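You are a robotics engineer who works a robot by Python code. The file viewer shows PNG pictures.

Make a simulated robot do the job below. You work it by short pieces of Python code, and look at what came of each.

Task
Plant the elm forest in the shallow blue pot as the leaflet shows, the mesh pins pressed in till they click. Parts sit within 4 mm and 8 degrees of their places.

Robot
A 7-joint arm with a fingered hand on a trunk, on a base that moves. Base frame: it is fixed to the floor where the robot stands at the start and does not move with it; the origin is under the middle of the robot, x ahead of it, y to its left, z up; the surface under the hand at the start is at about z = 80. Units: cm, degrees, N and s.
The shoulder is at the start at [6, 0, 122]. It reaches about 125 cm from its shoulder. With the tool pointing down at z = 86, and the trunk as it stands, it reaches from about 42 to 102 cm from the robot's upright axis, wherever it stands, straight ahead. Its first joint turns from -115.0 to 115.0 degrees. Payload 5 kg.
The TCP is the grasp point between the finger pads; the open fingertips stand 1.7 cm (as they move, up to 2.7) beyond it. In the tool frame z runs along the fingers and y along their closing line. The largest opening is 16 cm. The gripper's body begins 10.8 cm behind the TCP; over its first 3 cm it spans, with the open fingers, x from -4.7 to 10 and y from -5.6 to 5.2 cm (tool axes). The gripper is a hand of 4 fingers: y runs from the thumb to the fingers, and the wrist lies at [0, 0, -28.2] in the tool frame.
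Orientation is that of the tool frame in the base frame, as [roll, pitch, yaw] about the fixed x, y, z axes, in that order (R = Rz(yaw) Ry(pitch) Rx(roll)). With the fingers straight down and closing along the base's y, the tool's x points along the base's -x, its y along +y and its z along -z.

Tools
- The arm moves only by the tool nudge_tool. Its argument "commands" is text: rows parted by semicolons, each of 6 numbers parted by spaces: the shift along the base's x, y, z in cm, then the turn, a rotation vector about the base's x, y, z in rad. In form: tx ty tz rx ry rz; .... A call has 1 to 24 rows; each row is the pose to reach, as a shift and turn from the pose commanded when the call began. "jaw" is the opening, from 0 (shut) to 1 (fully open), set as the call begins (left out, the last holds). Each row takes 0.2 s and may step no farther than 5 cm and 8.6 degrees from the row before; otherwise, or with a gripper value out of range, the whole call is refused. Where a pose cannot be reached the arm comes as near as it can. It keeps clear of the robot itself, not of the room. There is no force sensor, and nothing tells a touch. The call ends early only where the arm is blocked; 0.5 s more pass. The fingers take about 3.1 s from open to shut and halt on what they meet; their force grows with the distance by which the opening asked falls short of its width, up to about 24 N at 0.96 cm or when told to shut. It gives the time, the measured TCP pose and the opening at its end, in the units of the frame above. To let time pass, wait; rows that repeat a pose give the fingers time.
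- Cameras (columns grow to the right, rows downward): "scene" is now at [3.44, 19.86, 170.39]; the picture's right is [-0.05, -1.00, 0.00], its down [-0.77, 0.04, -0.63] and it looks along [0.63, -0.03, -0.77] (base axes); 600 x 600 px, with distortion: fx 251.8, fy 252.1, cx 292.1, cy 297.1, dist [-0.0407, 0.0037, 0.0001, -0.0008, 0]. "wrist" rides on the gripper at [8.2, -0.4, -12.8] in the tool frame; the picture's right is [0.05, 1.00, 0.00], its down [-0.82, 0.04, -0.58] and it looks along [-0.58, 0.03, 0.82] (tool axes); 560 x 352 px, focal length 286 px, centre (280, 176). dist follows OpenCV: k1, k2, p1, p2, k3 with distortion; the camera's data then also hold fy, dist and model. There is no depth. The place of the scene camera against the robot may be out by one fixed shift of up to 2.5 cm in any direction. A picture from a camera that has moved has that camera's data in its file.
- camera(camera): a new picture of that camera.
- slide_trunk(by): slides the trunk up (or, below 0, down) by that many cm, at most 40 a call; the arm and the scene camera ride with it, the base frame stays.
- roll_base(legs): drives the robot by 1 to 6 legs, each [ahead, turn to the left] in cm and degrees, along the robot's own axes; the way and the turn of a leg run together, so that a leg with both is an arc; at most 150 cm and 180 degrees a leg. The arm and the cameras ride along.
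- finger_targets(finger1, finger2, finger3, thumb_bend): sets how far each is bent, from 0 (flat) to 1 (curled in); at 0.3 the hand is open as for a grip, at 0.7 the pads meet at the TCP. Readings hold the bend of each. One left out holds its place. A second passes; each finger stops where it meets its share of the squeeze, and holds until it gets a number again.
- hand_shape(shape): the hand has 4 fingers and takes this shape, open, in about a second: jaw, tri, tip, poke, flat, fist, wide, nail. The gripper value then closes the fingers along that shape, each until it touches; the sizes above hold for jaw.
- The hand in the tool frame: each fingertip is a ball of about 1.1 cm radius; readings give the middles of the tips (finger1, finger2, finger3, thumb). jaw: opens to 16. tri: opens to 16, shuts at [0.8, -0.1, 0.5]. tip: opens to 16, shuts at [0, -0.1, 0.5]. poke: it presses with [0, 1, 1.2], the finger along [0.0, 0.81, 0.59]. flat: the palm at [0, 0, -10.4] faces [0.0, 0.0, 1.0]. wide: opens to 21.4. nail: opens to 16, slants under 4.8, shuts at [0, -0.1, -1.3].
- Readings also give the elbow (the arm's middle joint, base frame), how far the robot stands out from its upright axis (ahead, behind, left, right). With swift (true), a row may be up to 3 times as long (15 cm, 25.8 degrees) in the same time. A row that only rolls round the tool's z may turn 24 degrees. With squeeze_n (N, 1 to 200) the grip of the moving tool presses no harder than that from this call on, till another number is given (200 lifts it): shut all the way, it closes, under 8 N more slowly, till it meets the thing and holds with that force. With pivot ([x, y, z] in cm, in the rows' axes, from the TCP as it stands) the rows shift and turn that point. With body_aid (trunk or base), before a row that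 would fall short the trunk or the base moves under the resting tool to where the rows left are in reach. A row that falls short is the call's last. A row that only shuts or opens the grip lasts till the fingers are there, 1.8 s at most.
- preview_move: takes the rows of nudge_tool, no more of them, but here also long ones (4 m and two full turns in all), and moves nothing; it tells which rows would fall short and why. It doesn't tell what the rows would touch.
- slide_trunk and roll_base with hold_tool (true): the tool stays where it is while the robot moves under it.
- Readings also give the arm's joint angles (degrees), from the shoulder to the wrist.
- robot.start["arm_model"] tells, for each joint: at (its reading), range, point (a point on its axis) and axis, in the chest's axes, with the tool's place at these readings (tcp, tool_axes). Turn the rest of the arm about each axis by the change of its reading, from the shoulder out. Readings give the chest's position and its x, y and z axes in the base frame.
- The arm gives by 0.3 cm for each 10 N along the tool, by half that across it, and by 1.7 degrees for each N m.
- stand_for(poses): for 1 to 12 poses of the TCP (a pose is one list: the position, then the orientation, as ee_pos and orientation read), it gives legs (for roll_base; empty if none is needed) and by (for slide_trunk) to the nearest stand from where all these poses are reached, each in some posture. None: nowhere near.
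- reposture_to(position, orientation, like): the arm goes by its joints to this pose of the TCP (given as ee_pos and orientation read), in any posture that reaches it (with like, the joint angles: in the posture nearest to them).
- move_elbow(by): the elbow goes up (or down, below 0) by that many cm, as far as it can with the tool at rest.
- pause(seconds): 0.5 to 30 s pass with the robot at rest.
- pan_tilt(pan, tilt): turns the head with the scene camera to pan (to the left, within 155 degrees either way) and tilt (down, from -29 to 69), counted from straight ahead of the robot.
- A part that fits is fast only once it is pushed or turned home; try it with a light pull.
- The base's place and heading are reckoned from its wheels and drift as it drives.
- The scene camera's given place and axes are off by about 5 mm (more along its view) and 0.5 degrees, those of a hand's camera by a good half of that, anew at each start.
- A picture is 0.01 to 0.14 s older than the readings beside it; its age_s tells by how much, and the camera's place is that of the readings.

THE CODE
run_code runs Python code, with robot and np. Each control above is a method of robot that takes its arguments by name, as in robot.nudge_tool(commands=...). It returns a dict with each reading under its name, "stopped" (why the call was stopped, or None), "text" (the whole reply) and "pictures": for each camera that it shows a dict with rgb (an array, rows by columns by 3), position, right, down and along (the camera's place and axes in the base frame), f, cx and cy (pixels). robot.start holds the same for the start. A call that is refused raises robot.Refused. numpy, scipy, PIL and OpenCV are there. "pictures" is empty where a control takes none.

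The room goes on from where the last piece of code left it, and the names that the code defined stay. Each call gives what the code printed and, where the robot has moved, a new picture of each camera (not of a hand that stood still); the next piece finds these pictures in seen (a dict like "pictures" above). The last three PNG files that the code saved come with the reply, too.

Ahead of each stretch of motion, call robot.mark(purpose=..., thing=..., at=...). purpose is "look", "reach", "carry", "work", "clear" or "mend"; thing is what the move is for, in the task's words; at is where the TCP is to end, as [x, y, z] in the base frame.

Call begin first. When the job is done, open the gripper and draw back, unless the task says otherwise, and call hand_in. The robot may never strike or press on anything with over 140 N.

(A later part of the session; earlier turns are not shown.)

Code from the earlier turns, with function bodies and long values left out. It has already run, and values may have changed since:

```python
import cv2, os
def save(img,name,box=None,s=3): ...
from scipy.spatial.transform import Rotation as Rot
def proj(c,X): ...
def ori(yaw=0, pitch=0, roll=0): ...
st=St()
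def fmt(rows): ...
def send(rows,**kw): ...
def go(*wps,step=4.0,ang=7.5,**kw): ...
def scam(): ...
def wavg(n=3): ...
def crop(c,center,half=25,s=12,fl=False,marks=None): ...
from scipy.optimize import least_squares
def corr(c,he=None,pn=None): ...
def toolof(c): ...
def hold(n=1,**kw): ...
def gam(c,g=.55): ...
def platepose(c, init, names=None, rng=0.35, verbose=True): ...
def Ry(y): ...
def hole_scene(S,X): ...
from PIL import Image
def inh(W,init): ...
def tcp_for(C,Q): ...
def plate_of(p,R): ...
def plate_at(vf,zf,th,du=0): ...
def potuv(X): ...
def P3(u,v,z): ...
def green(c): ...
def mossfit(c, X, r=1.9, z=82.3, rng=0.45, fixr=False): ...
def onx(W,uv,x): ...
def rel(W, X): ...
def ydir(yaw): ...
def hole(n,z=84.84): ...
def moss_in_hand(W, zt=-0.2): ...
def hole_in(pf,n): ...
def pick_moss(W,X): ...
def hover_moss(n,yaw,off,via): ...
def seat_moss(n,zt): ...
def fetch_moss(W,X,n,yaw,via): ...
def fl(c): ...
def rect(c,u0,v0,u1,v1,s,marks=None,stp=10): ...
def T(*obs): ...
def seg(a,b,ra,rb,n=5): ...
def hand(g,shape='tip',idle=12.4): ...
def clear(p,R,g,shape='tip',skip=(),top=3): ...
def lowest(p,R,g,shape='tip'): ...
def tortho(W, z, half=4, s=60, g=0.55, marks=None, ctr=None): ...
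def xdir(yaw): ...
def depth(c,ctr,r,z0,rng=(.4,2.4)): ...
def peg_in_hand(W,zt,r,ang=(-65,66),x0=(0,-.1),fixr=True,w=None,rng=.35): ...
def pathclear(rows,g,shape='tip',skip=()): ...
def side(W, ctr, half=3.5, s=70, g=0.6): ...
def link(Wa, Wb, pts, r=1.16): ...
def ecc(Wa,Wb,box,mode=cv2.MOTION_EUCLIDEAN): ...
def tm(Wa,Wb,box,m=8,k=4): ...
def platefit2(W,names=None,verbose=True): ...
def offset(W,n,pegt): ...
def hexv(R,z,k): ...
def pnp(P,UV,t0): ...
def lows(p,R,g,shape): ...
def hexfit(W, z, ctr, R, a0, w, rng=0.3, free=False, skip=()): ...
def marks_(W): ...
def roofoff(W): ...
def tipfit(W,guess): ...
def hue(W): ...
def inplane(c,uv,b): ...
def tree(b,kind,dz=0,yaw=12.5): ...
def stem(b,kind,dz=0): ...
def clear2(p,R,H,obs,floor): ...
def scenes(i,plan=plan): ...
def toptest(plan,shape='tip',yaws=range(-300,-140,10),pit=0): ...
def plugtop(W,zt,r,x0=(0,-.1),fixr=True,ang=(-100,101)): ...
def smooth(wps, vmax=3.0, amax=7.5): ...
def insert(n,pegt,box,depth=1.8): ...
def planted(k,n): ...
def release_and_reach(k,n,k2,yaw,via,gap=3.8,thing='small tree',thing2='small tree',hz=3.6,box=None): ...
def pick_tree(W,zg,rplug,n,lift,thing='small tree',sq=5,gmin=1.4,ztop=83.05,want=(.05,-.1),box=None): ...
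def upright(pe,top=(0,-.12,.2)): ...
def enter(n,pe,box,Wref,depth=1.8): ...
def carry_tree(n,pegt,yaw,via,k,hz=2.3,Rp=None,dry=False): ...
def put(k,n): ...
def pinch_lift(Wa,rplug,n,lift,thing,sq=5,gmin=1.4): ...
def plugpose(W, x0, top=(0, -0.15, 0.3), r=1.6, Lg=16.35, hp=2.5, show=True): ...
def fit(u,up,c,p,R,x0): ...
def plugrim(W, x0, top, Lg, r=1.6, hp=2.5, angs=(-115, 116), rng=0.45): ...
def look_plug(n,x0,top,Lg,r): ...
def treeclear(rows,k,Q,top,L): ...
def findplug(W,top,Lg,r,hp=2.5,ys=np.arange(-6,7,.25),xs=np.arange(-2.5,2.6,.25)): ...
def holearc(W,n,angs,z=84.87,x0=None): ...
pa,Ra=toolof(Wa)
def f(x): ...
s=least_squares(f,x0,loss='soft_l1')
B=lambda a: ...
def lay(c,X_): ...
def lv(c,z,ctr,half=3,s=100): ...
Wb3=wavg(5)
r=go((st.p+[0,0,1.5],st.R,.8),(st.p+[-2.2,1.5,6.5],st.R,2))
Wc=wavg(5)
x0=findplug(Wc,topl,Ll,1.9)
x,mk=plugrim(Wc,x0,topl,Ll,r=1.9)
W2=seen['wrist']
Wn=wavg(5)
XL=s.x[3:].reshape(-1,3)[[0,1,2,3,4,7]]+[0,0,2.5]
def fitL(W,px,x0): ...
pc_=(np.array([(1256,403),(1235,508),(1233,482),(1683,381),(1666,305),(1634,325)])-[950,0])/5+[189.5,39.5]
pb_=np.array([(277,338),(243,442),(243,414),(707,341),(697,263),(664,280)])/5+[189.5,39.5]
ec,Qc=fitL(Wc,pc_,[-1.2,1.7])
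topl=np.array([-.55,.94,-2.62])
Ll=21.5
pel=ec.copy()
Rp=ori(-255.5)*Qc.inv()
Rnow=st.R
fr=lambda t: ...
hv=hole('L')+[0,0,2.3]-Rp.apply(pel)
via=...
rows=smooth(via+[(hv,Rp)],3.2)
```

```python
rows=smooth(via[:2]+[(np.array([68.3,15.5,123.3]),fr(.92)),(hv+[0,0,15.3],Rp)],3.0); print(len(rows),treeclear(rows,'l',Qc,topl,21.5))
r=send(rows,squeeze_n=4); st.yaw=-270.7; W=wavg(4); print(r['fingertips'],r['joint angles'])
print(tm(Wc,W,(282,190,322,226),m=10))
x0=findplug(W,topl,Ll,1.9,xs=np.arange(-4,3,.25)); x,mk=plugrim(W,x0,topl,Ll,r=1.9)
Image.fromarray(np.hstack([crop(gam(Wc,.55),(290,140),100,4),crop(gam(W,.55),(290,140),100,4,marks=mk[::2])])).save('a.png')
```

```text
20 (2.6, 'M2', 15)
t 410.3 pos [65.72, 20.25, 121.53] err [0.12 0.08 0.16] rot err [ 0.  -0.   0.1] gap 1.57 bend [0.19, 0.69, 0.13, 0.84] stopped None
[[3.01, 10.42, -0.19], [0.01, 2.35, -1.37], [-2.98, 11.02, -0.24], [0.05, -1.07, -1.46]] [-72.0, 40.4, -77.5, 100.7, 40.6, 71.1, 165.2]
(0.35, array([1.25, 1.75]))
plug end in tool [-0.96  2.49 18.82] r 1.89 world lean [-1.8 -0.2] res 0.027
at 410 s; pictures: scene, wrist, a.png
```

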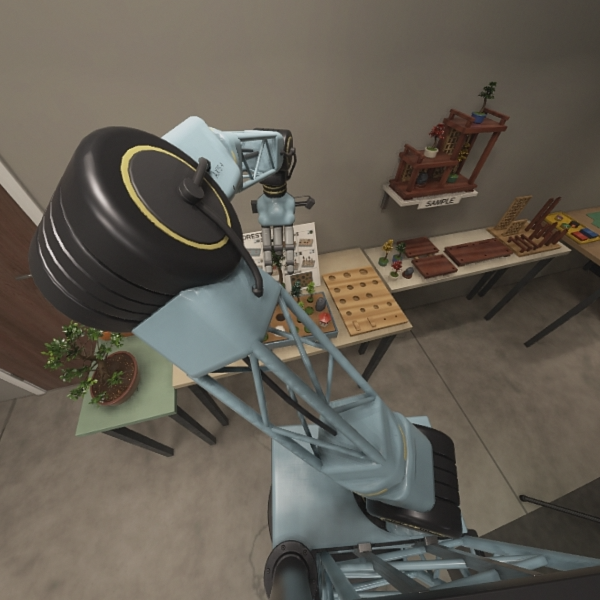

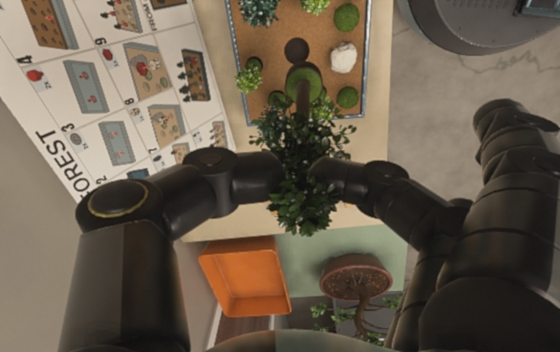

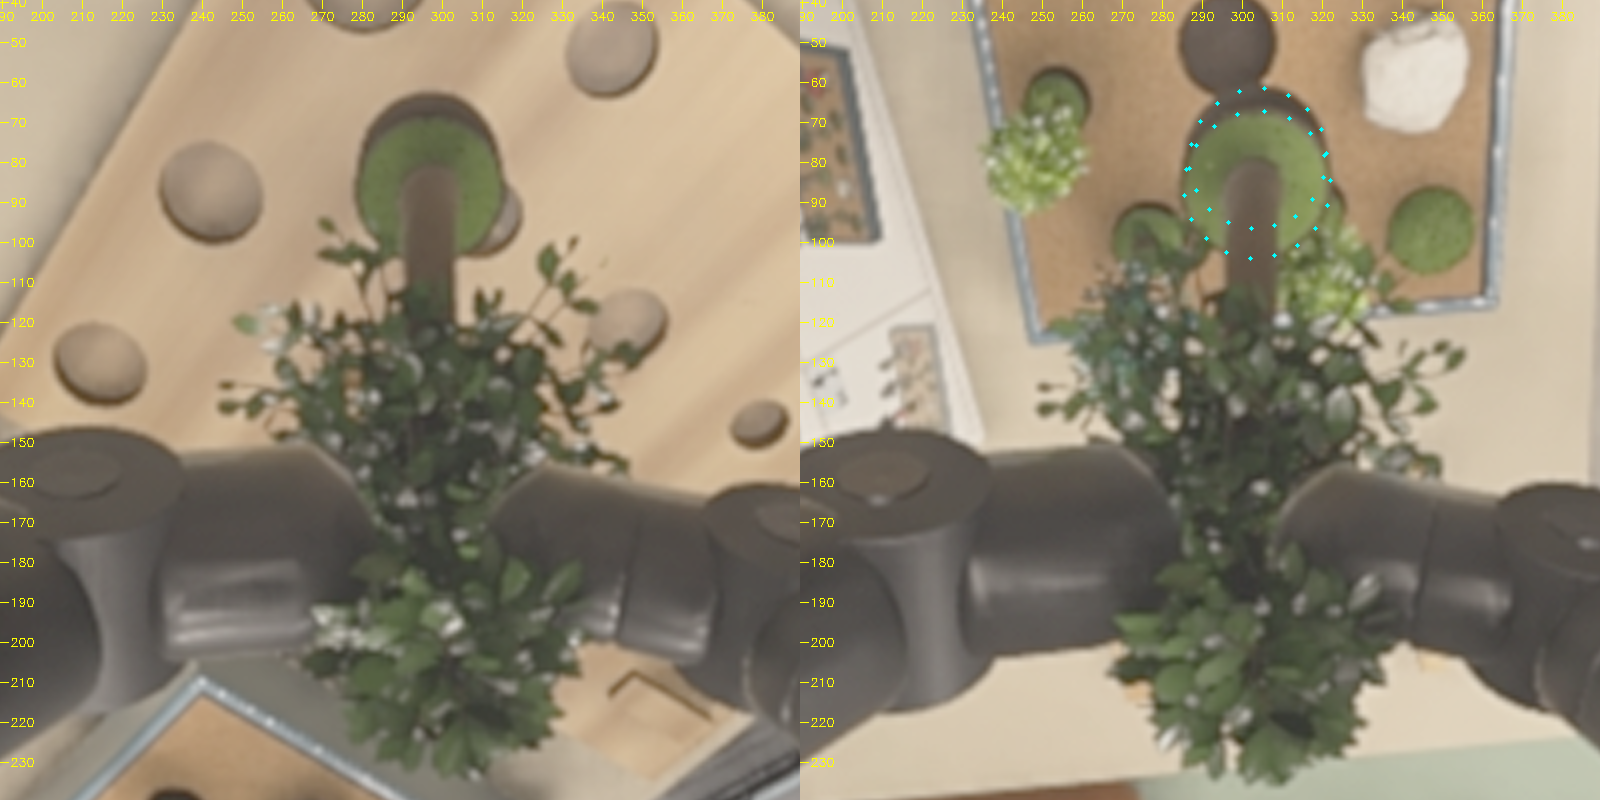

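```python
topl=np.array([-.62,.98,-2.66]); x,mk=plugrim(W,x,topl,Ll,r=1.9)
a=st.R.apply((x-topl)/Ll); ax=np.cross(a,[0,0,-1.]); Rc=Rot.from_rotvec(ax/np.linalg.norm(ax)*np.arcsin(np.linalg.norm(ax))*.7)
Rp=Rc*st.R; pt=hole('L')+[0,0,1.4]-Rp.apply(x)-[.08,.02,0]; W0=W
rows=smooth([(pt+[0,0,11],Rp),(pt,Rp)],2.6); t=robot.preview_move(commands=fmt(rows))['text']; assert t.startswith('every row'),t
r=send(rows); W=wavg(6); print(tm(W0,W,(282,190,322,226),m=10))
x,mk=plugrim(W,x,topl,Ll,r=1.9); p,R=toolof(W); P=p+R.apply(x); C,mh=holearc(W,'L',(-65,66)); print(P,C-P)
c_=mk.mean(0)-[0,3]; Image.fromarray(np.hstack([crop(gam(W,.5),c_,30,15,marks=mk),crop(gam(W,.5),c_,30,15,marks=mh)])).save('a.png')
```

```text
plug end in tool [-0.93  2.48 18.78] r 1.89 world lean [-1.7 -0.4] res 0.027
t 412.4 pos [66.0, 20.02, 105.18] err [ 0.09 -0.19  0.02] rot err [0.1 0.1 0.1] gap 1.57 bend [0.19, 0.69, 0.13, 0.84] stopped None
(0.83, array([0.5, 0. ]))
plug end in tool [-0.61  2.59 18.78] r 1.87 world lean [-1. -1.] res 0.004
hole [64.43 20.79 84.87] r 2.04 res 0.049
[64.411 20.48  86.172] [ 0.022  0.311 -1.302]
at 412 s; pictures: scene, wrist, a.png
```

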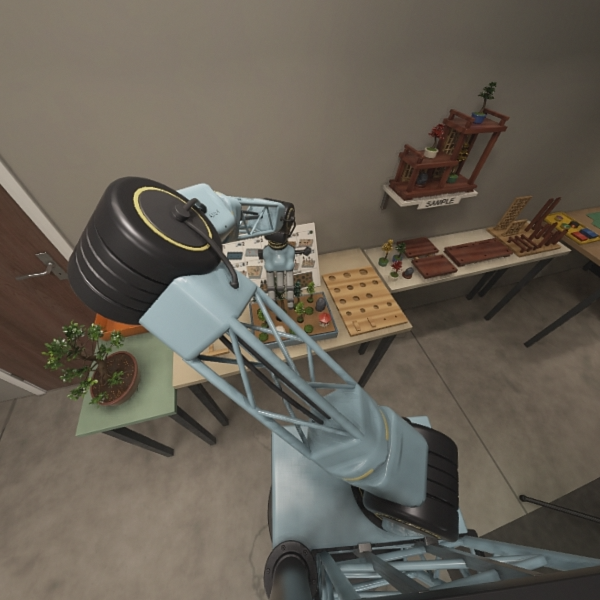

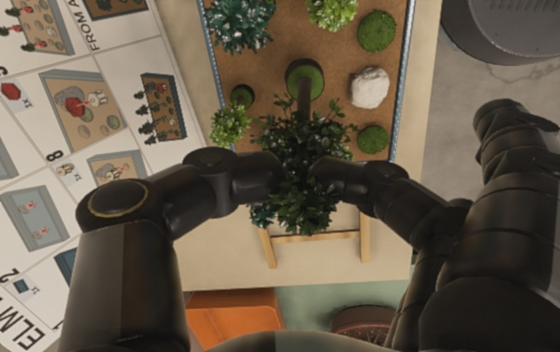

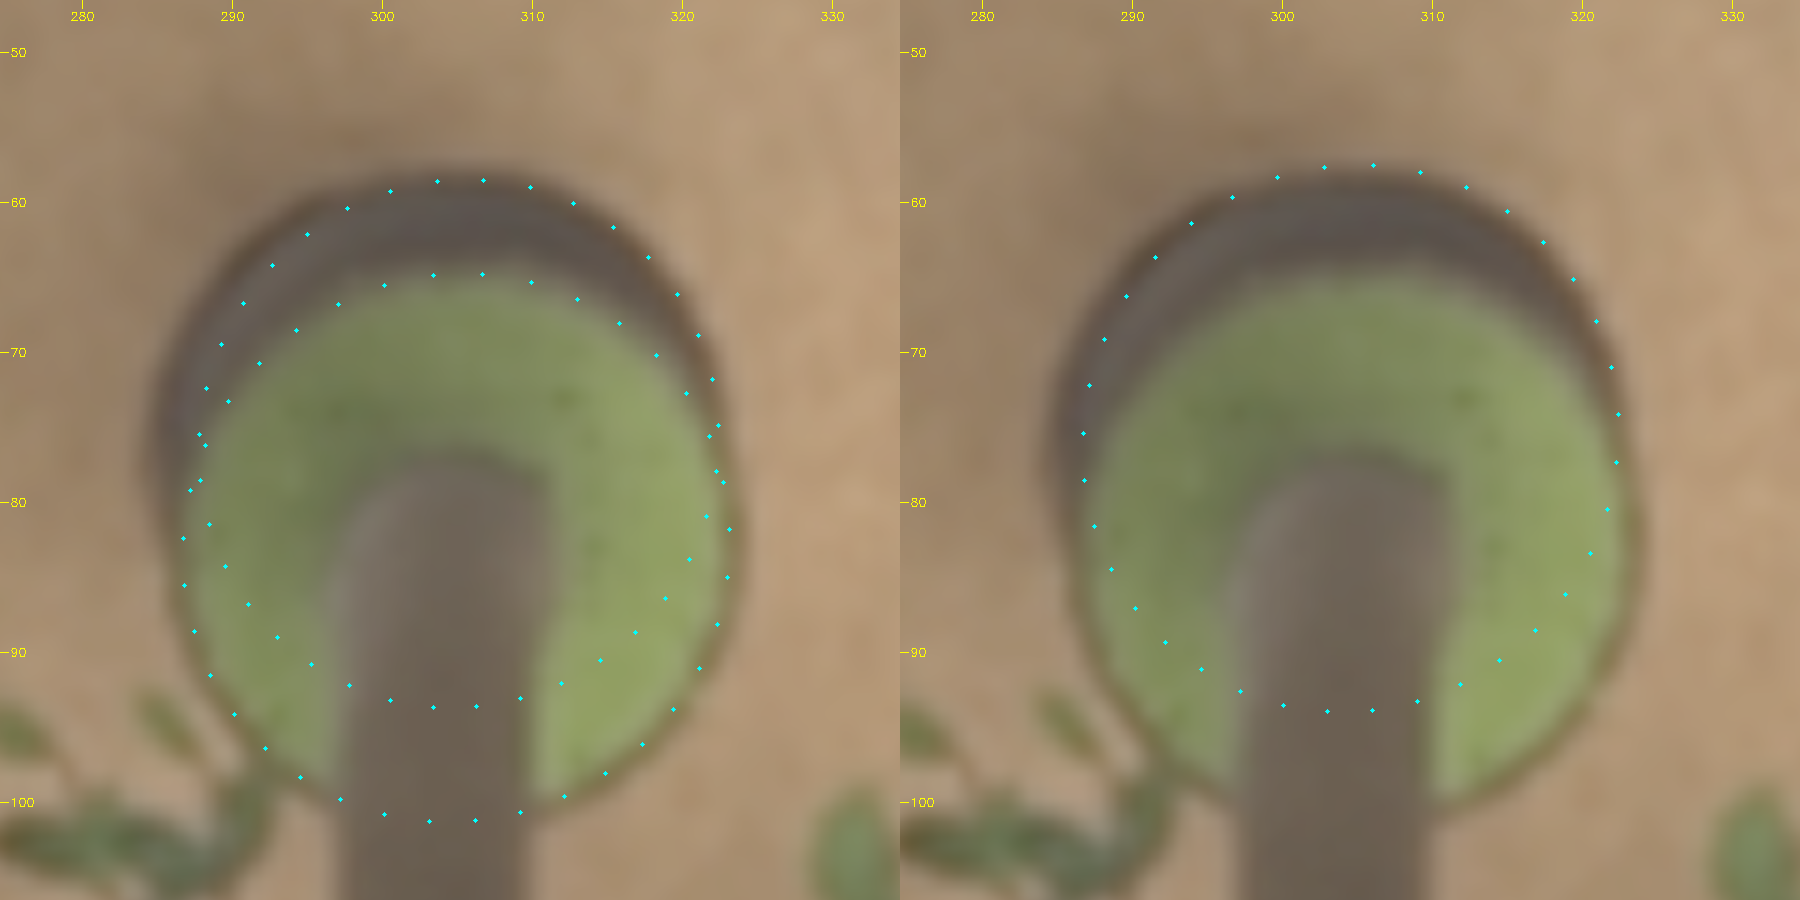

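```python
C,mh=holearc(W,'L',(-104,-24),x0=np.array([64.67,20.9])); xb=R.inv().apply(peg_in_hand(W,x[2],1.9,ang=(0,70),x0=x[:2],w=[1,.3,0])); P=p+R.apply([xb[0],x[1],x[2]]); print(P,C-P)
Image.fromarray(crop(gam(W,.5),c_,30,15,marks=mh)).save('a.png')
```

```text
hole [64.73 20.89 84.87] r 2.04 res 0.016
peg in tool [-0.56  2.6   1.9 ] res 0.005
[64.41  20.422 86.173] [ 0.318  0.468 -1.303]
at 412 s; pictures: a.png
```

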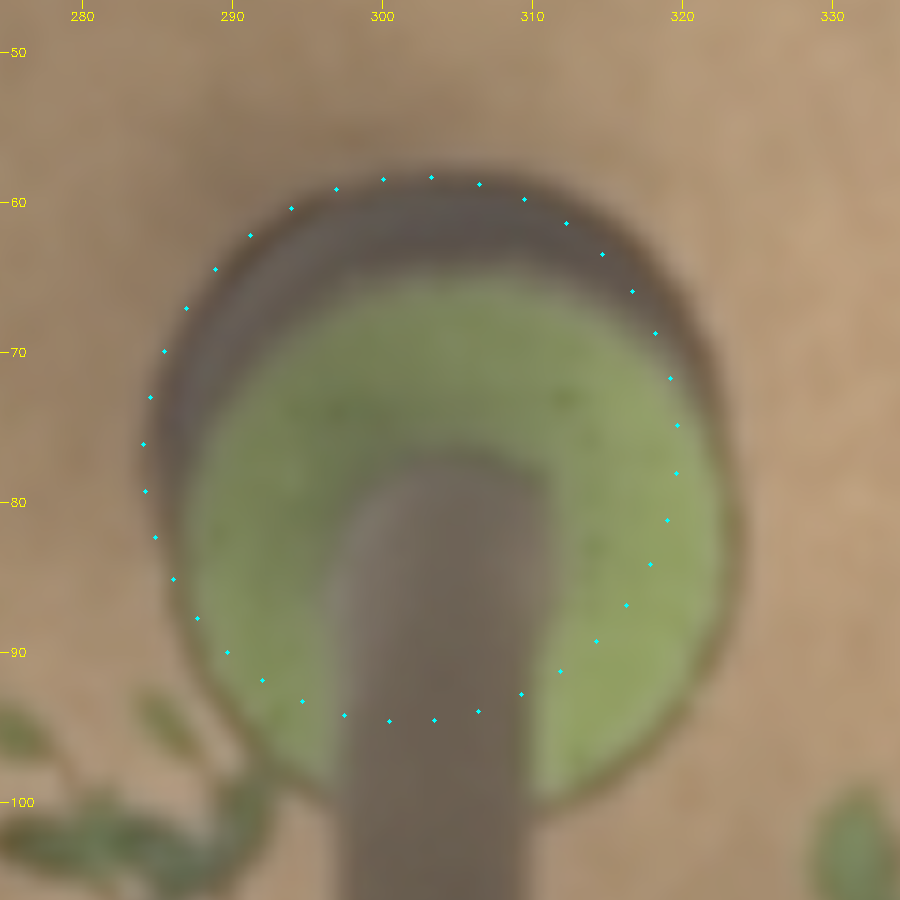

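```python
d=C-P; C0=C.copy(); W0=W
r=go((st.p+[d[0],d[1],-.75],st.R,.3))
W=wavg(6); x,mk=plugrim(W,x,topl,Ll,r=1.9); p,R=toolof(W); P=p+R.apply(x+[.05,0,0]); print(tm(W0,W,(282,190,322,226),m=10))
C,mh=holearc(W,'L',(-70,70),x0=C0); print(P,C-P,C0-P)
c_=mk.mean(0)-[0,3]; Image.fromarray(np.hstack([crop(gam(W,.5),c_,30,15,marks=mk),crop(gam(W,.5),c_,30,15,marks=mh)])).save('a.png')
```

```text
t 413.5 pos [66.37, 20.59, 104.44] err [ 0.14 -0.09  0.03] rot err [-0.   0.1  0.3] gap 1.57 bend [0.19, 0.69, 0.13, 0.84] stopped None
plug end in tool [-0.64  2.56 18.78] r 1.87 world lean [-0.8 -0.8] res 0.005
(0.93, array([0.25, 0.  ]))
hole [64.79 20.96 84.87] r 2.04 res 0.01
[64.932 21.118 85.392] [-0.143 -0.16  -0.522] [-0.204 -0.229 -0.522]
at 414 s; pictures: scene, wrist, a.png
```

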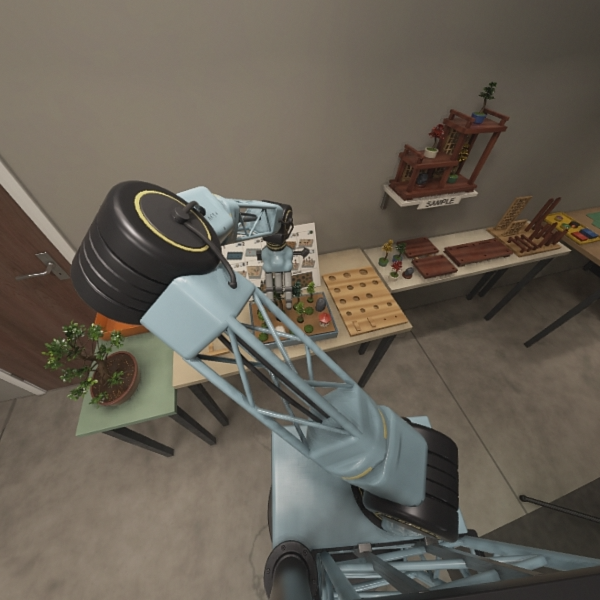

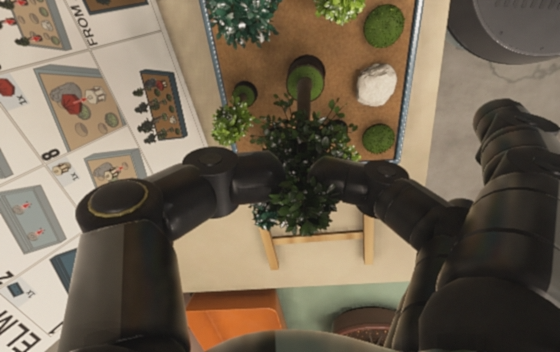

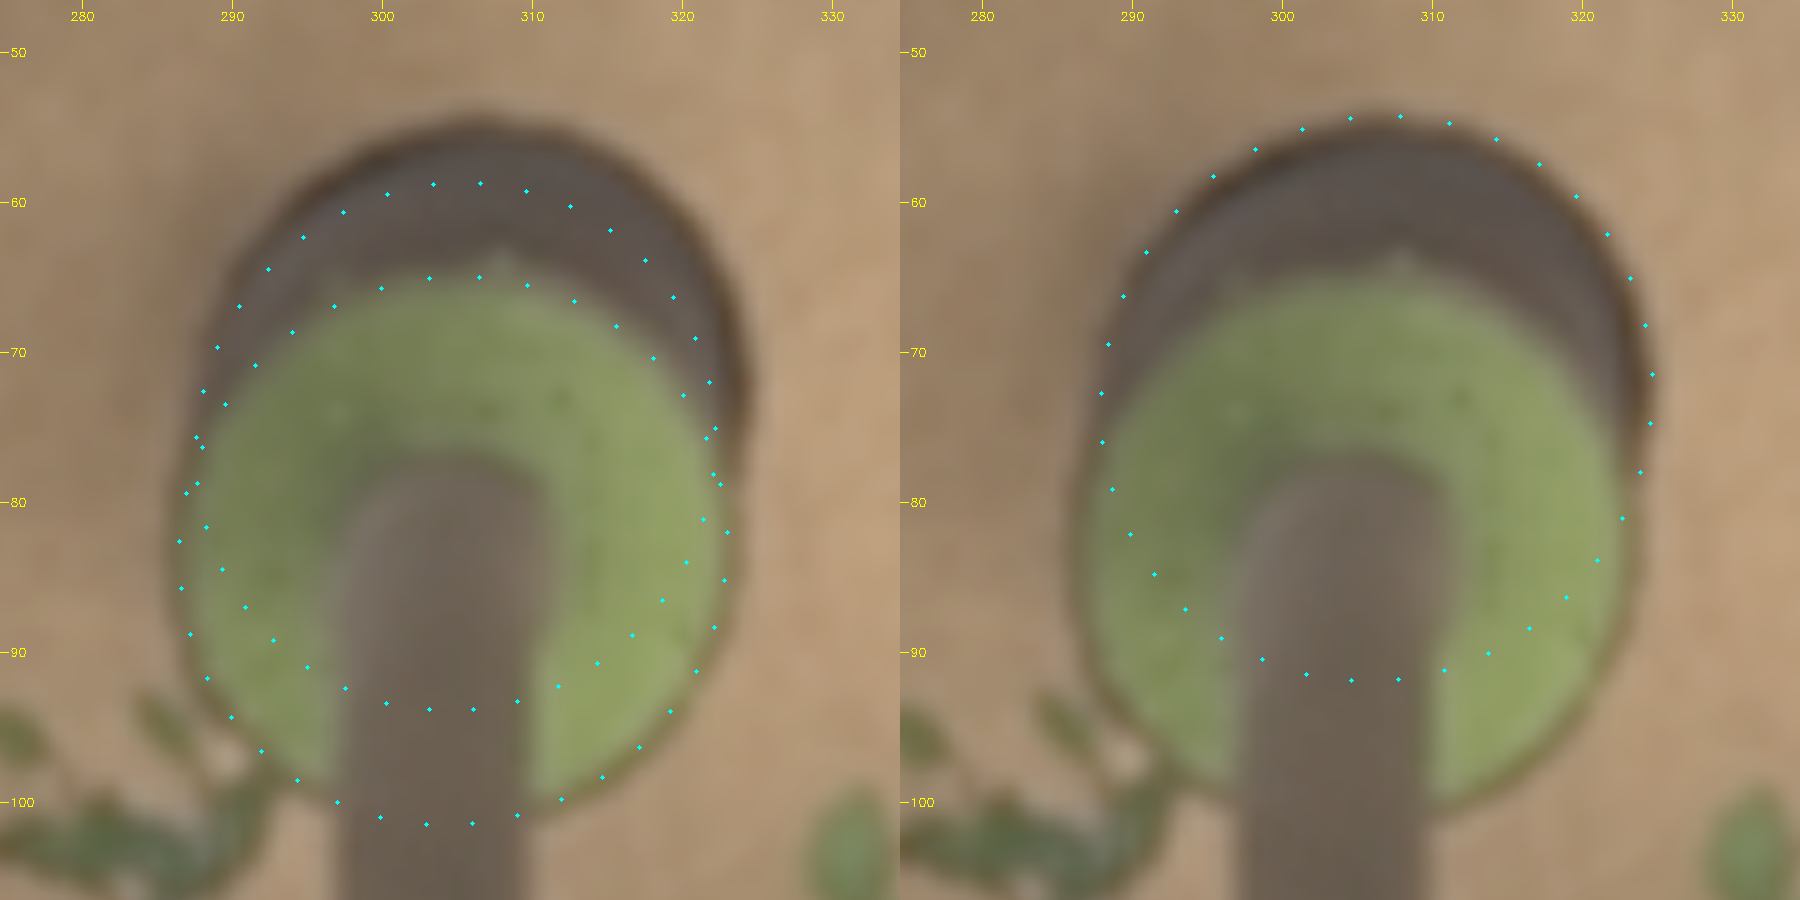

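```python
def meas(angs=(-70,70)):
    global W,x,C
    W=wavg(5); x,mk=plugrim(W,x,topl,Ll,r=1.9); p,R=toolof(W); P=p+R.apply(x+[.05,0,0]); t_=tm(W0,W,(282,190,322,226),m=10)
    C,mh=holearc(W,'L',angs,x0=C); print(t_,P.round(2),(C-P).round(2)); return C-P,t_,crop(gam(W,.5),c_,28,11,marks=mk[:36])
d=C-P; W0=W
r=go((st.p+[d[0]*.8,d[1]*.8,-.25],st.R,.4)); d,t_,i1=meas(); ims=[i1]
if np.hypot(*d[:2])<.2:
    r=go((st.p+[d[0]*.6,d[1]*.6,-.1],st.R,.3),(st.p+[d[0]*.6,d[1]*.6,d[2]-.55],st.R,.3)); d,t_,i2=meas(); ims.append(i2)
Image.fromarray(np.hstack(ims)).save('a.png')
```

```text
t 414.1 pos [66.27, 20.6, 104.29] err [0.16 0.05 0.13] rot err [ 0.1 -0.1  0.1] gap 1.57 bend [0.19, 0.69, 0.13, 0.84] stopped None
plug end in tool [-0.6   2.6  18.78] r 1.87 world lean [-1.  -0.9] res 0.021
hole [64.77 20.94 84.87] r 2.04 res 0.011
(0.95, array([-0.25,  0.  ])) [64.75 20.97 85.13] [ 0.01 -0.03 -0.26]
t 415.2 pos [66.24, 20.49, 103.37] err [ 0.12 -0.05  0.03] rot err [-0.  -0.1  0.1] gap 1.57 bend [0.19, 0.69, 0.12, 0.84] stopped None
plug end in tool [-0.57  2.6  18.78] r 1.87 world lean [-0.9 -1. ] res 0.02
hole [64.77 20.93 84.87] r 2.04 res 0.01
(0.96, array([0., 0.])) [64.77 20.88 84.45] [0.   0.06 0.42]
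at 415 s; pictures: scene, wrist, a.png
```

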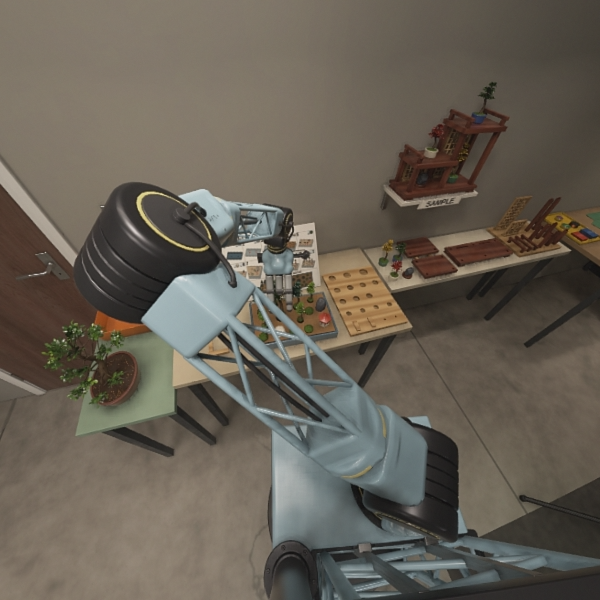

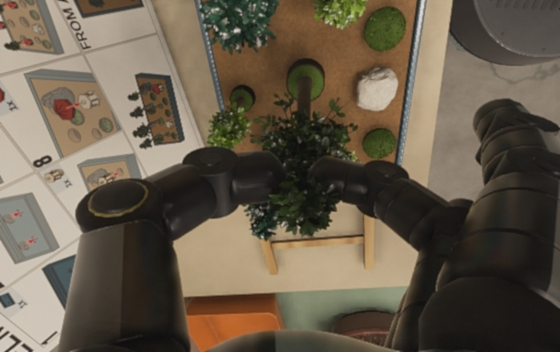

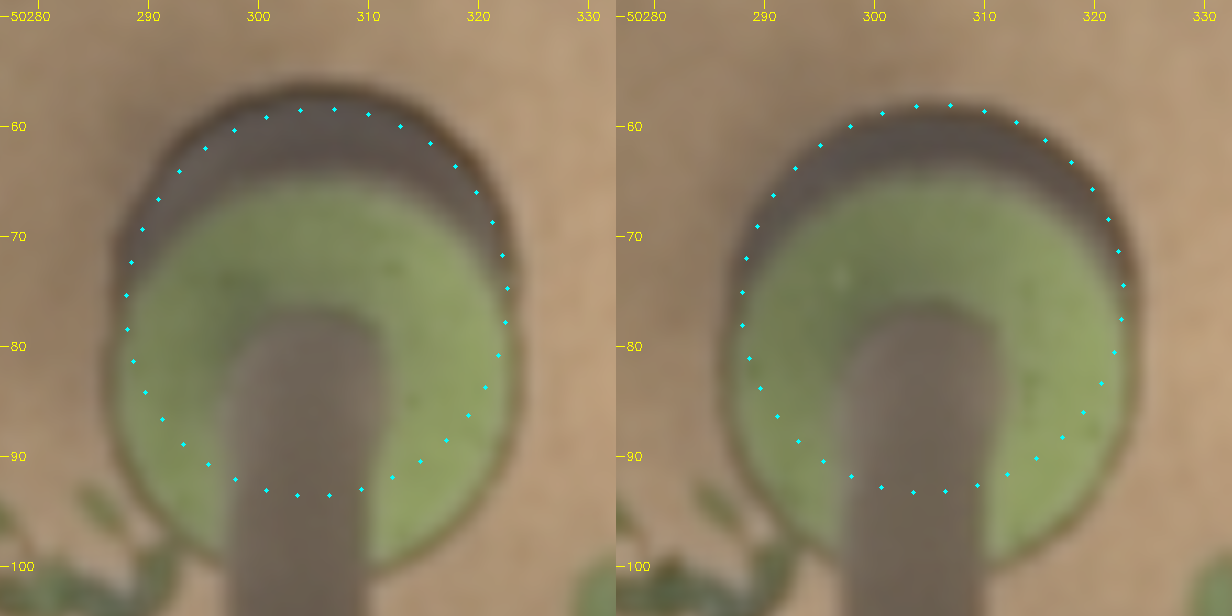

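```python
r=go((st.p+[-.22,-.22,-1.32],st.R,.35)); d,t_,i1=meas(); Wd=W
assert d[2]>1.45
robot.mark(purpose='clear',thing='tall tree',at=[60,14,122])
r=hold(1,jaw=4.5/16,squeeze_n=200); W=wavg(5); print(r['fingertips'],tm(Wd,W,(282,190,322,226),m=16),tm(Wd,W,(290,62,322,92)))
p,R=toolof(W); print('axis in tool',R.inv().apply(np.r_[C[:2],104.5]-p))
Image.fromarray(np.hstack([crop(gam(w,.55),(295,145),100,4) for w in (Wd,W)])).save('a.png')
```

```text
t 416.3 pos [66.02, 20.34, 102.14] err [0.12 0.02 0.12] rot err [0.1 0.1 0.2] gap 1.57 bend [0.19, 0.7, 0.12, 0.84] stopped None
plug end in tool [-0.67  2.43 18.79] r 1.9 world lean [-0.6 -0.7] res 0.021
hole [64.59 20.81 84.87] r 2.04 res 0.014
(0.77, array([-1.75,  1.75])) [64.56 20.62 83.24] [0.03 0.18 1.63]
t 417.6 pos [66.06, 20.35, 102.33] err [0.16 0.03 0.31] rot err [ 0.1 -0.1  0.2] gap 4.76 bend [0.01, 0.64, 0.02, 0.47] stopped None
[[3.02, 12.44, -1.51], [-0.01, 3.16, -1.44], [-3.0, 12.41, -1.4], [-0.03, -3.61, -1.46]] (0.22, array([-12.5, -10.5])) (0.92, array([ 0.75, -0.25]))
axis in tool [-0.483  1.355 -2.23 ]
at 418 s; pictures: scene, wrist, a.png
```

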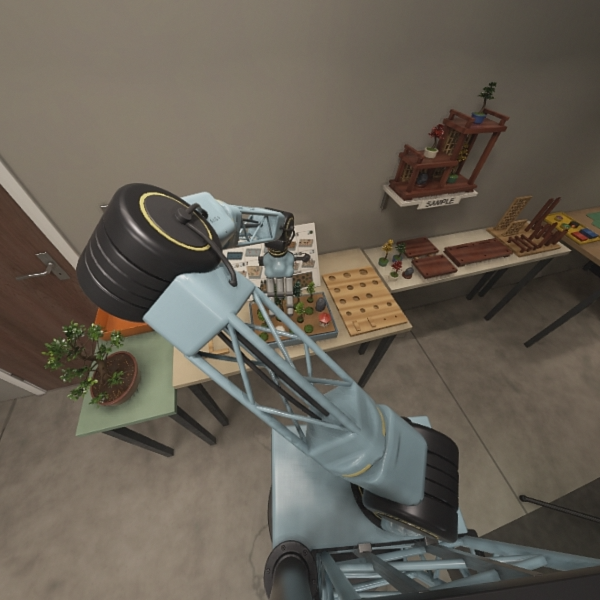

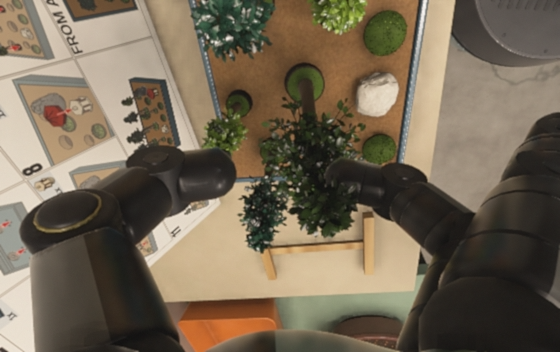

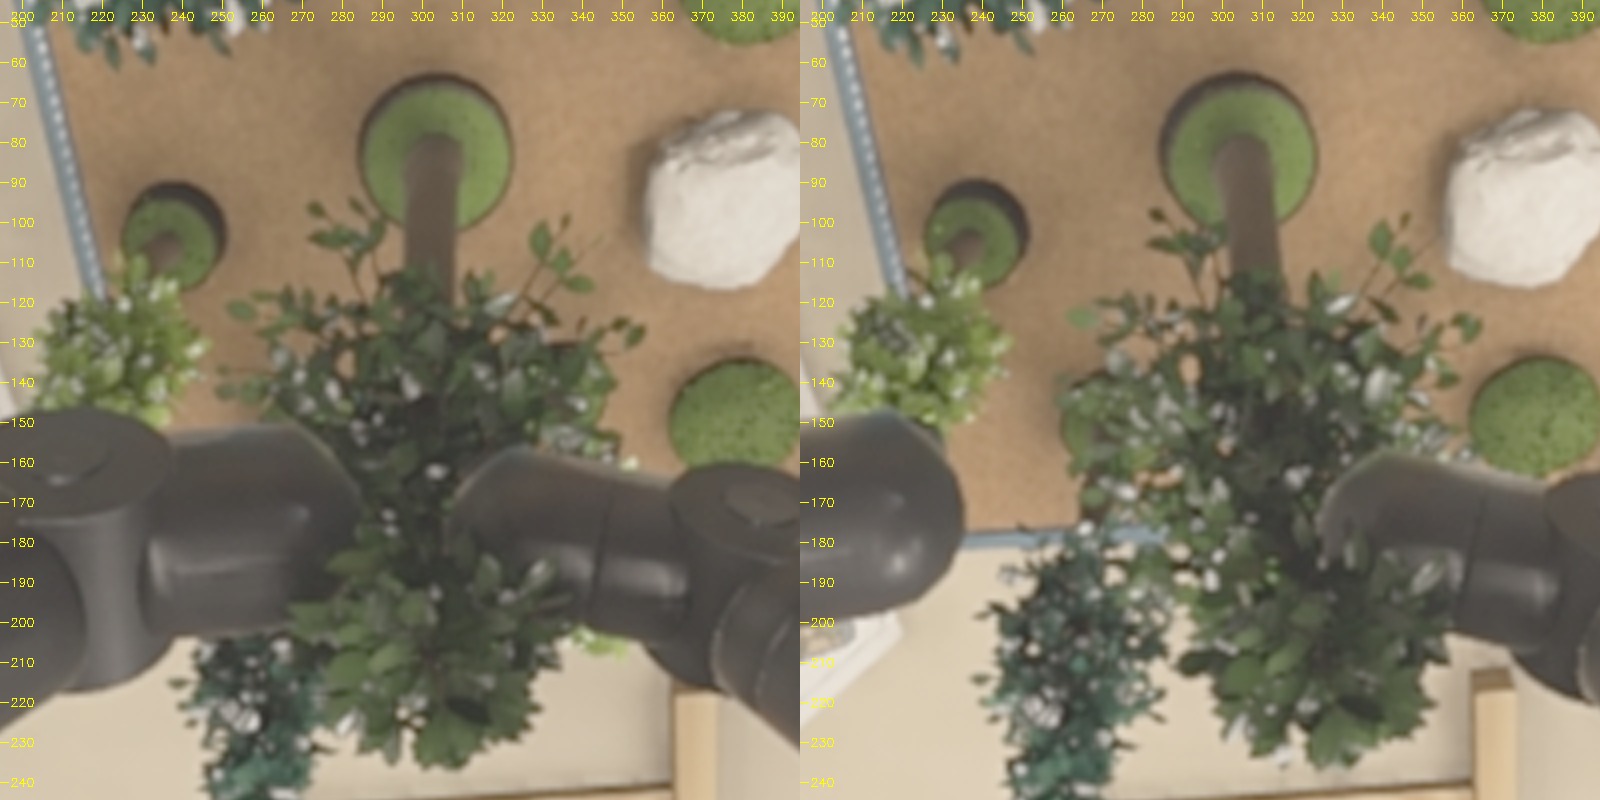

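```python
ya=st.R.apply([0,1,0]); ya[2]=0; ya/=np.linalg.norm(ya)
r=go((st.p+[0,0,.35],st.R,.35),(st.p+[0,0,.4]+ya*1.55,st.R,.4)); Wr=wavg(5); p,R=toolof(Wr); print('axis in tool',R.inv().apply(np.r_[C[:2],104.5]-p),r['fingertips'])
Image.fromarray(np.hstack([crop(gam(w,.55),(295,145),100,4) for w in (W,Wr)])).save('a.png')
```

```text
t 419.1 pos [64.54, 20.28, 102.39] err [ 0.19 -0.06 -0.03] rot err [ 0.1 -0.1  0.2] gap 5.09 bend [0.01, 0.59, 0.02, 0.47] stopped None
axis in tool [-0.42  -0.195 -2.154] [[3.02, 12.44, -1.51], [0.04, 3.95, -0.72], [-3.0, 12.4, -1.51], [0.07, -3.62, -1.26]]
at 419 s; pictures: scene, wrist, a.png
```

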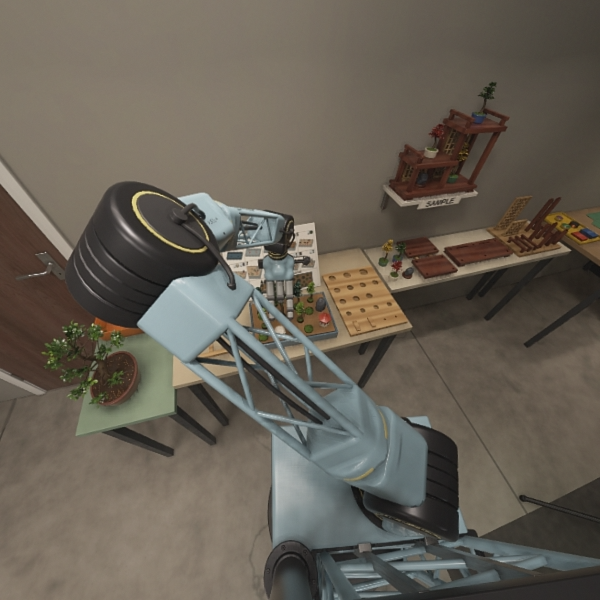

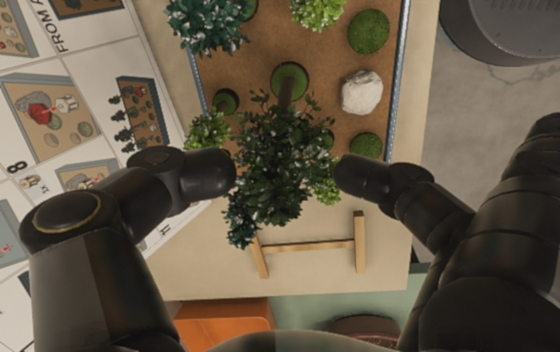

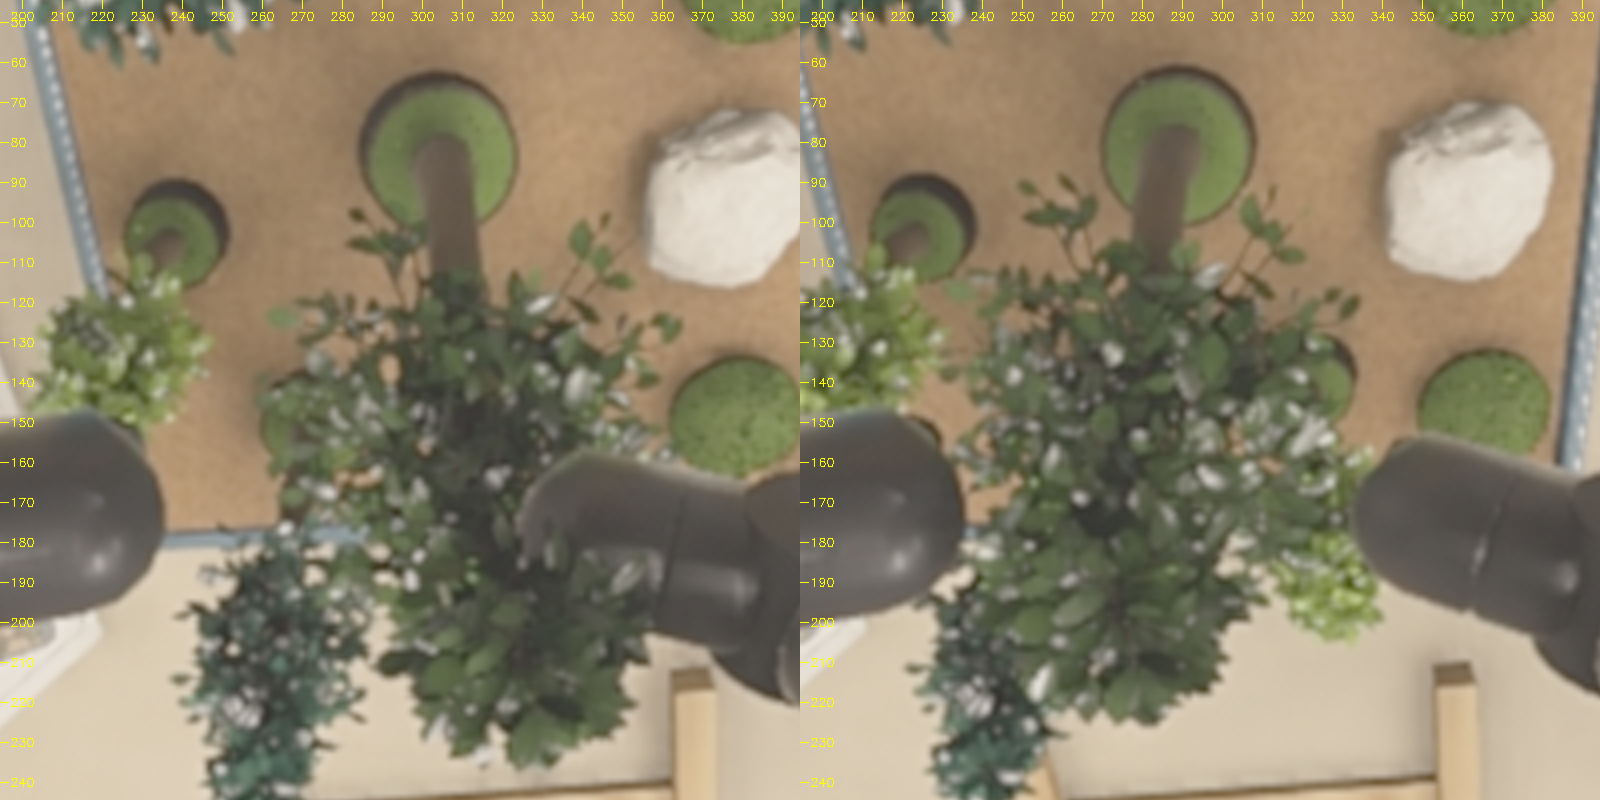

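```python
planted('l','L')
end=np.array([65,-9,117.]); robot.mark(purpose='clear',thing='tall tree',at=list(end))
r=go((st.p-ya*.4+[0,0,1.0],st.R,1.1),(st.p-ya*.4+[0,0,6.5],st.R,2))
rows=smooth([(np.array([65,16,113.]),ori(-270)),(end,ori(-262))],3.2); pc=pathclear(rows,10); print(pc); assert pc[0][0][0]>1.5
r=send(rows,jaw=1); st.yaw=-262
Wf=wavg(8); save(gam(Wf,.75)['rgb'],'w.png',None,3)
S=scam(); Image.fromarray(crop(gam(S,.8),(290,300),60,9)).save('a.png')
```

```text
t 420.5 pos [65.06, 20.28, 108.94] err [ 0.31 -0.05  0.02] rot err [ 0.1 -0.1  0.1] gap 4.72 bend [0.01, 0.63, 0.02, 0.46] stopped None
[((4.7, 'f2', 'L'), 0), ((6.0, 'f2', 'L'), 1), ((8.4, 'f2', 'L'), 2)]
t 423.3 pos [65.08, -9.12, 116.94] err [ 0.08 -0.12 -0.06] rot err [ 0.2 -0.1 -0.3] gap 16.01 bend [0.01, 0.3, 0.02, 0.3] stopped None
at 423 s; pictures: scene, wrist, w.png, a.png
```

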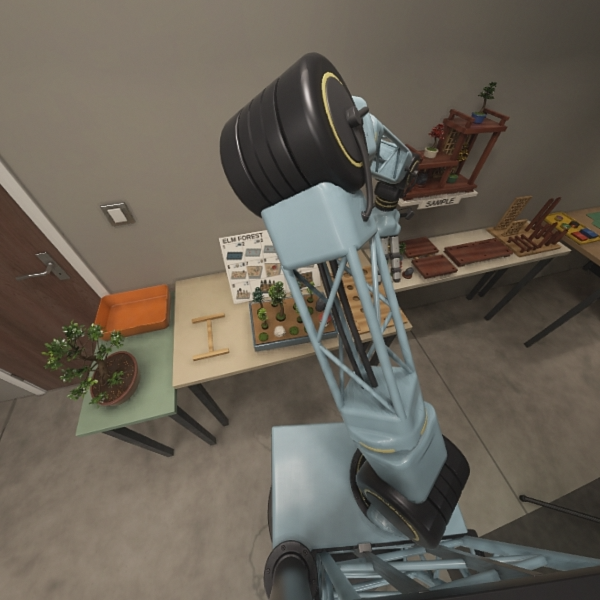

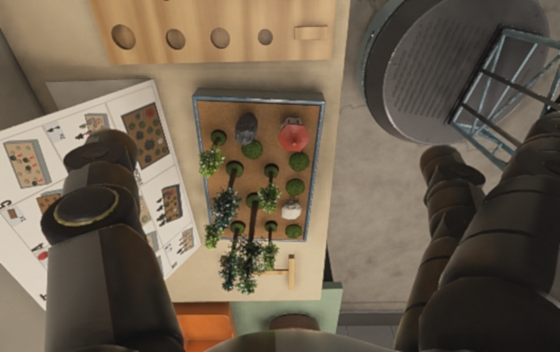

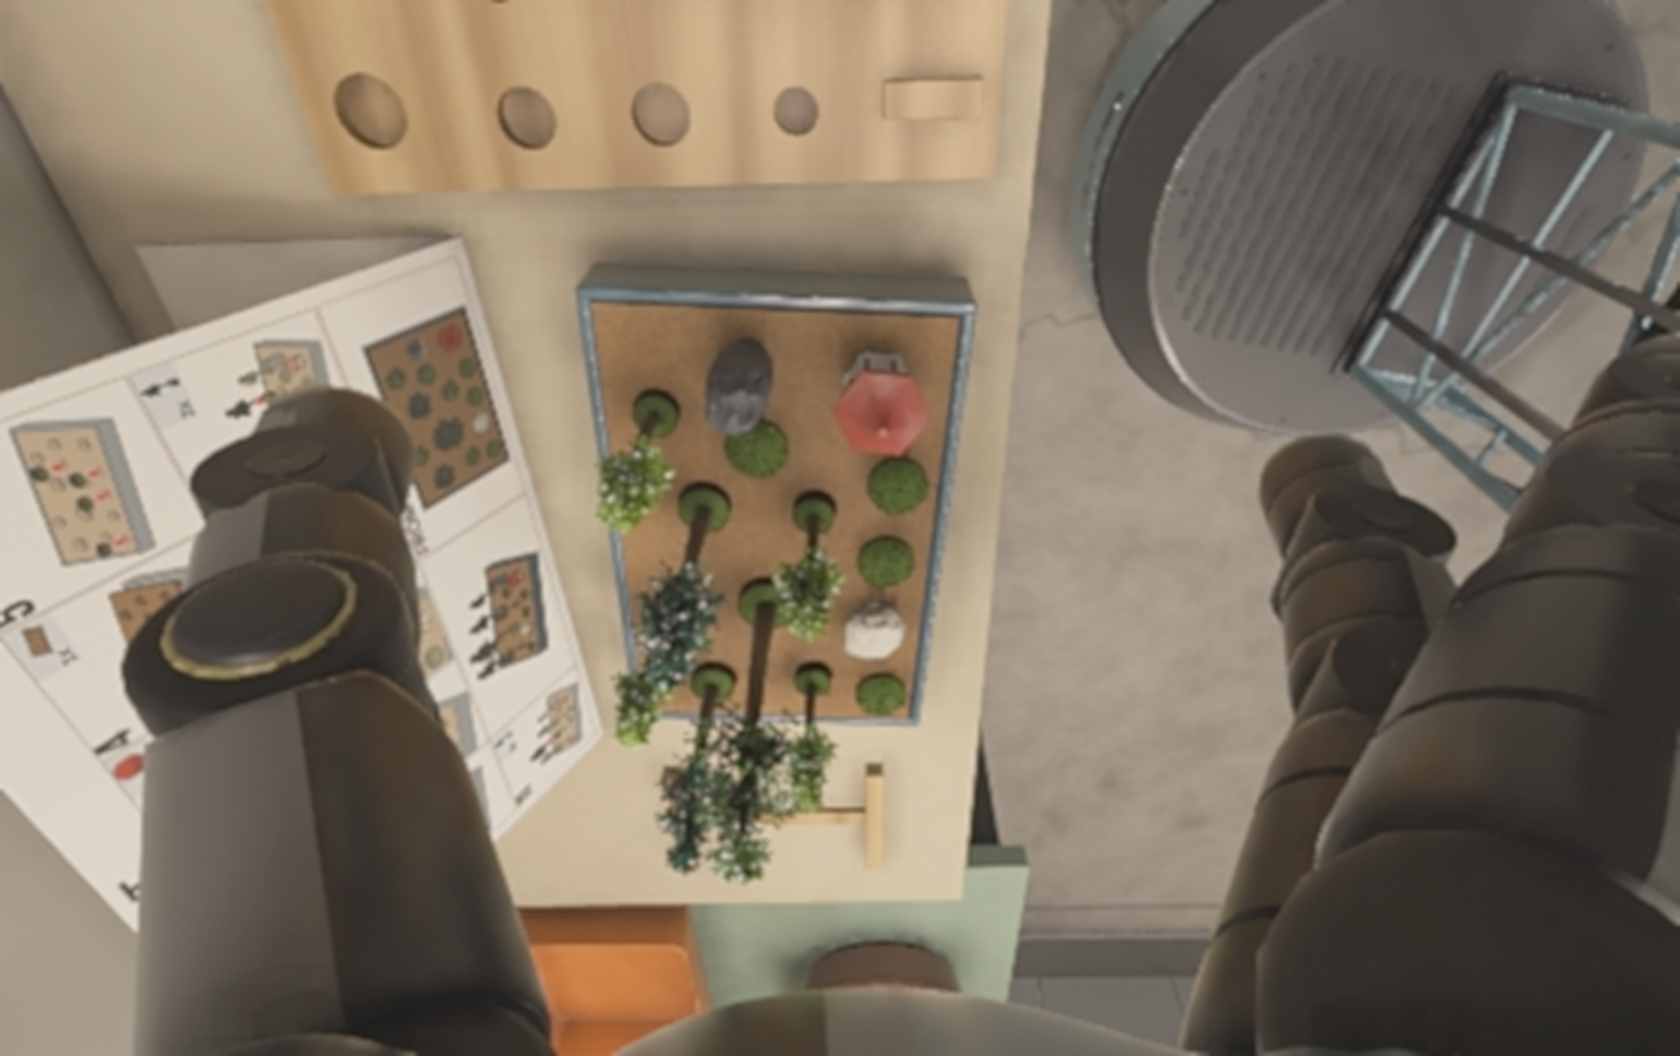

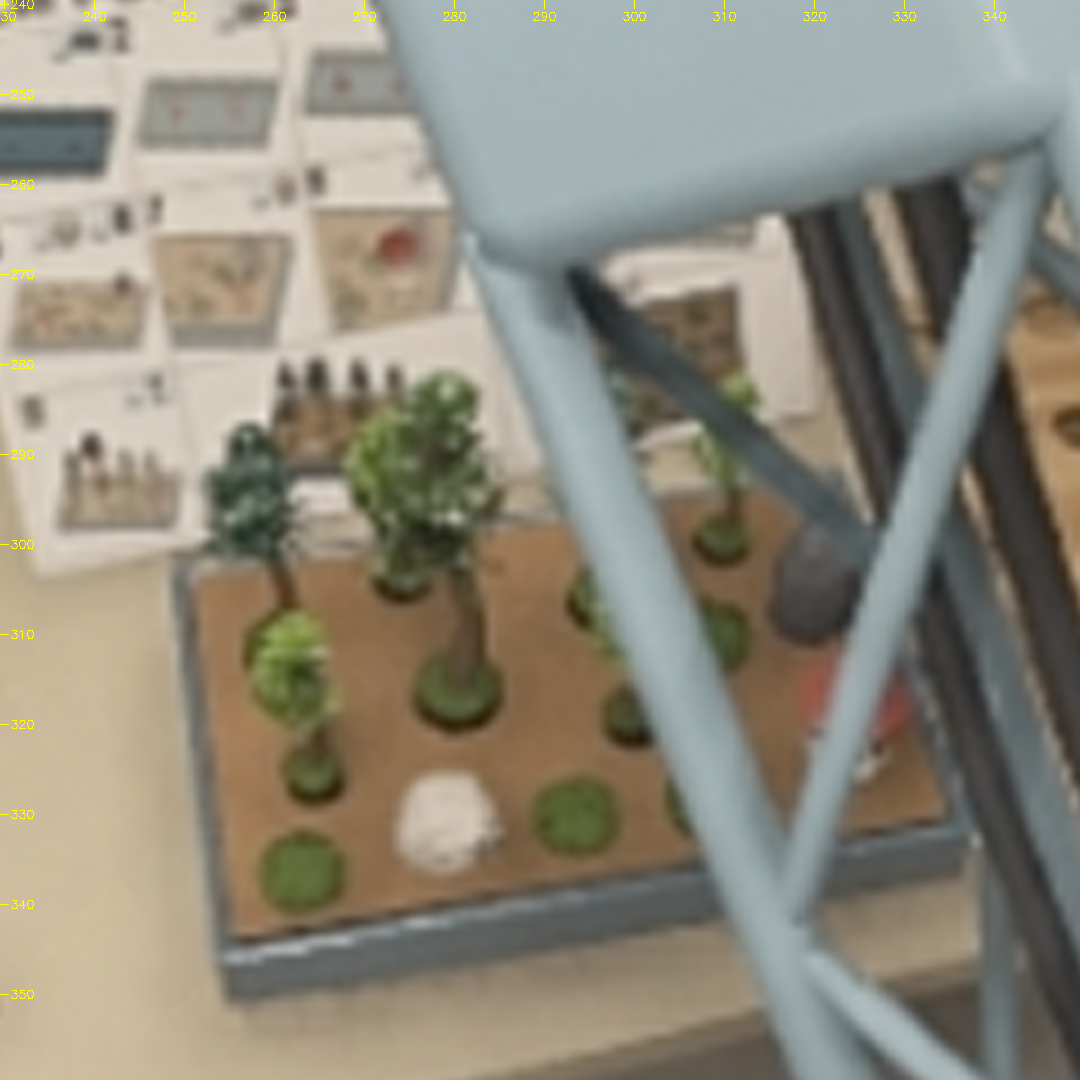

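```python
c=corr(Wf); A=np.radians(np.arange(0,360,20)); D=np.c_[np.cos(A),np.sin(A),0*A]; mk=[]
for n,r_,zt in (('S1',1.3,95.5),('S2',1.3,95.5),('S3',1.3,95.5),('S4',1.3,95.5),('M1',1.6,99.5),('M2',1.6,99.5),('L',1.9,104.6)):
    h=hole(n); mk+=list(proj(c,np.r_[h[:2],85.58]+D*r_)); mk+=list(proj(c,np.r_[h[:2],zt]+D[::2]*.9))
g_=gam(Wf,.6)
Image.fromarray(np.hstack([crop(g_,(255,160),55,8,marks=np.array(mk)),crop(g_,(255,245),55,8,marks=np.array(mk))])).save('a.png')
Image.fromarray(np.hstack([crop(g_,(262,145),52,9),crop(g_,(147,138),42,11)[:936,:924] if False else cv2.resize(crop(g_,(147,138),42,11),(936,936))])).save('b.png')
```

```text
at 423 s; pictures: a.png, b.png
```

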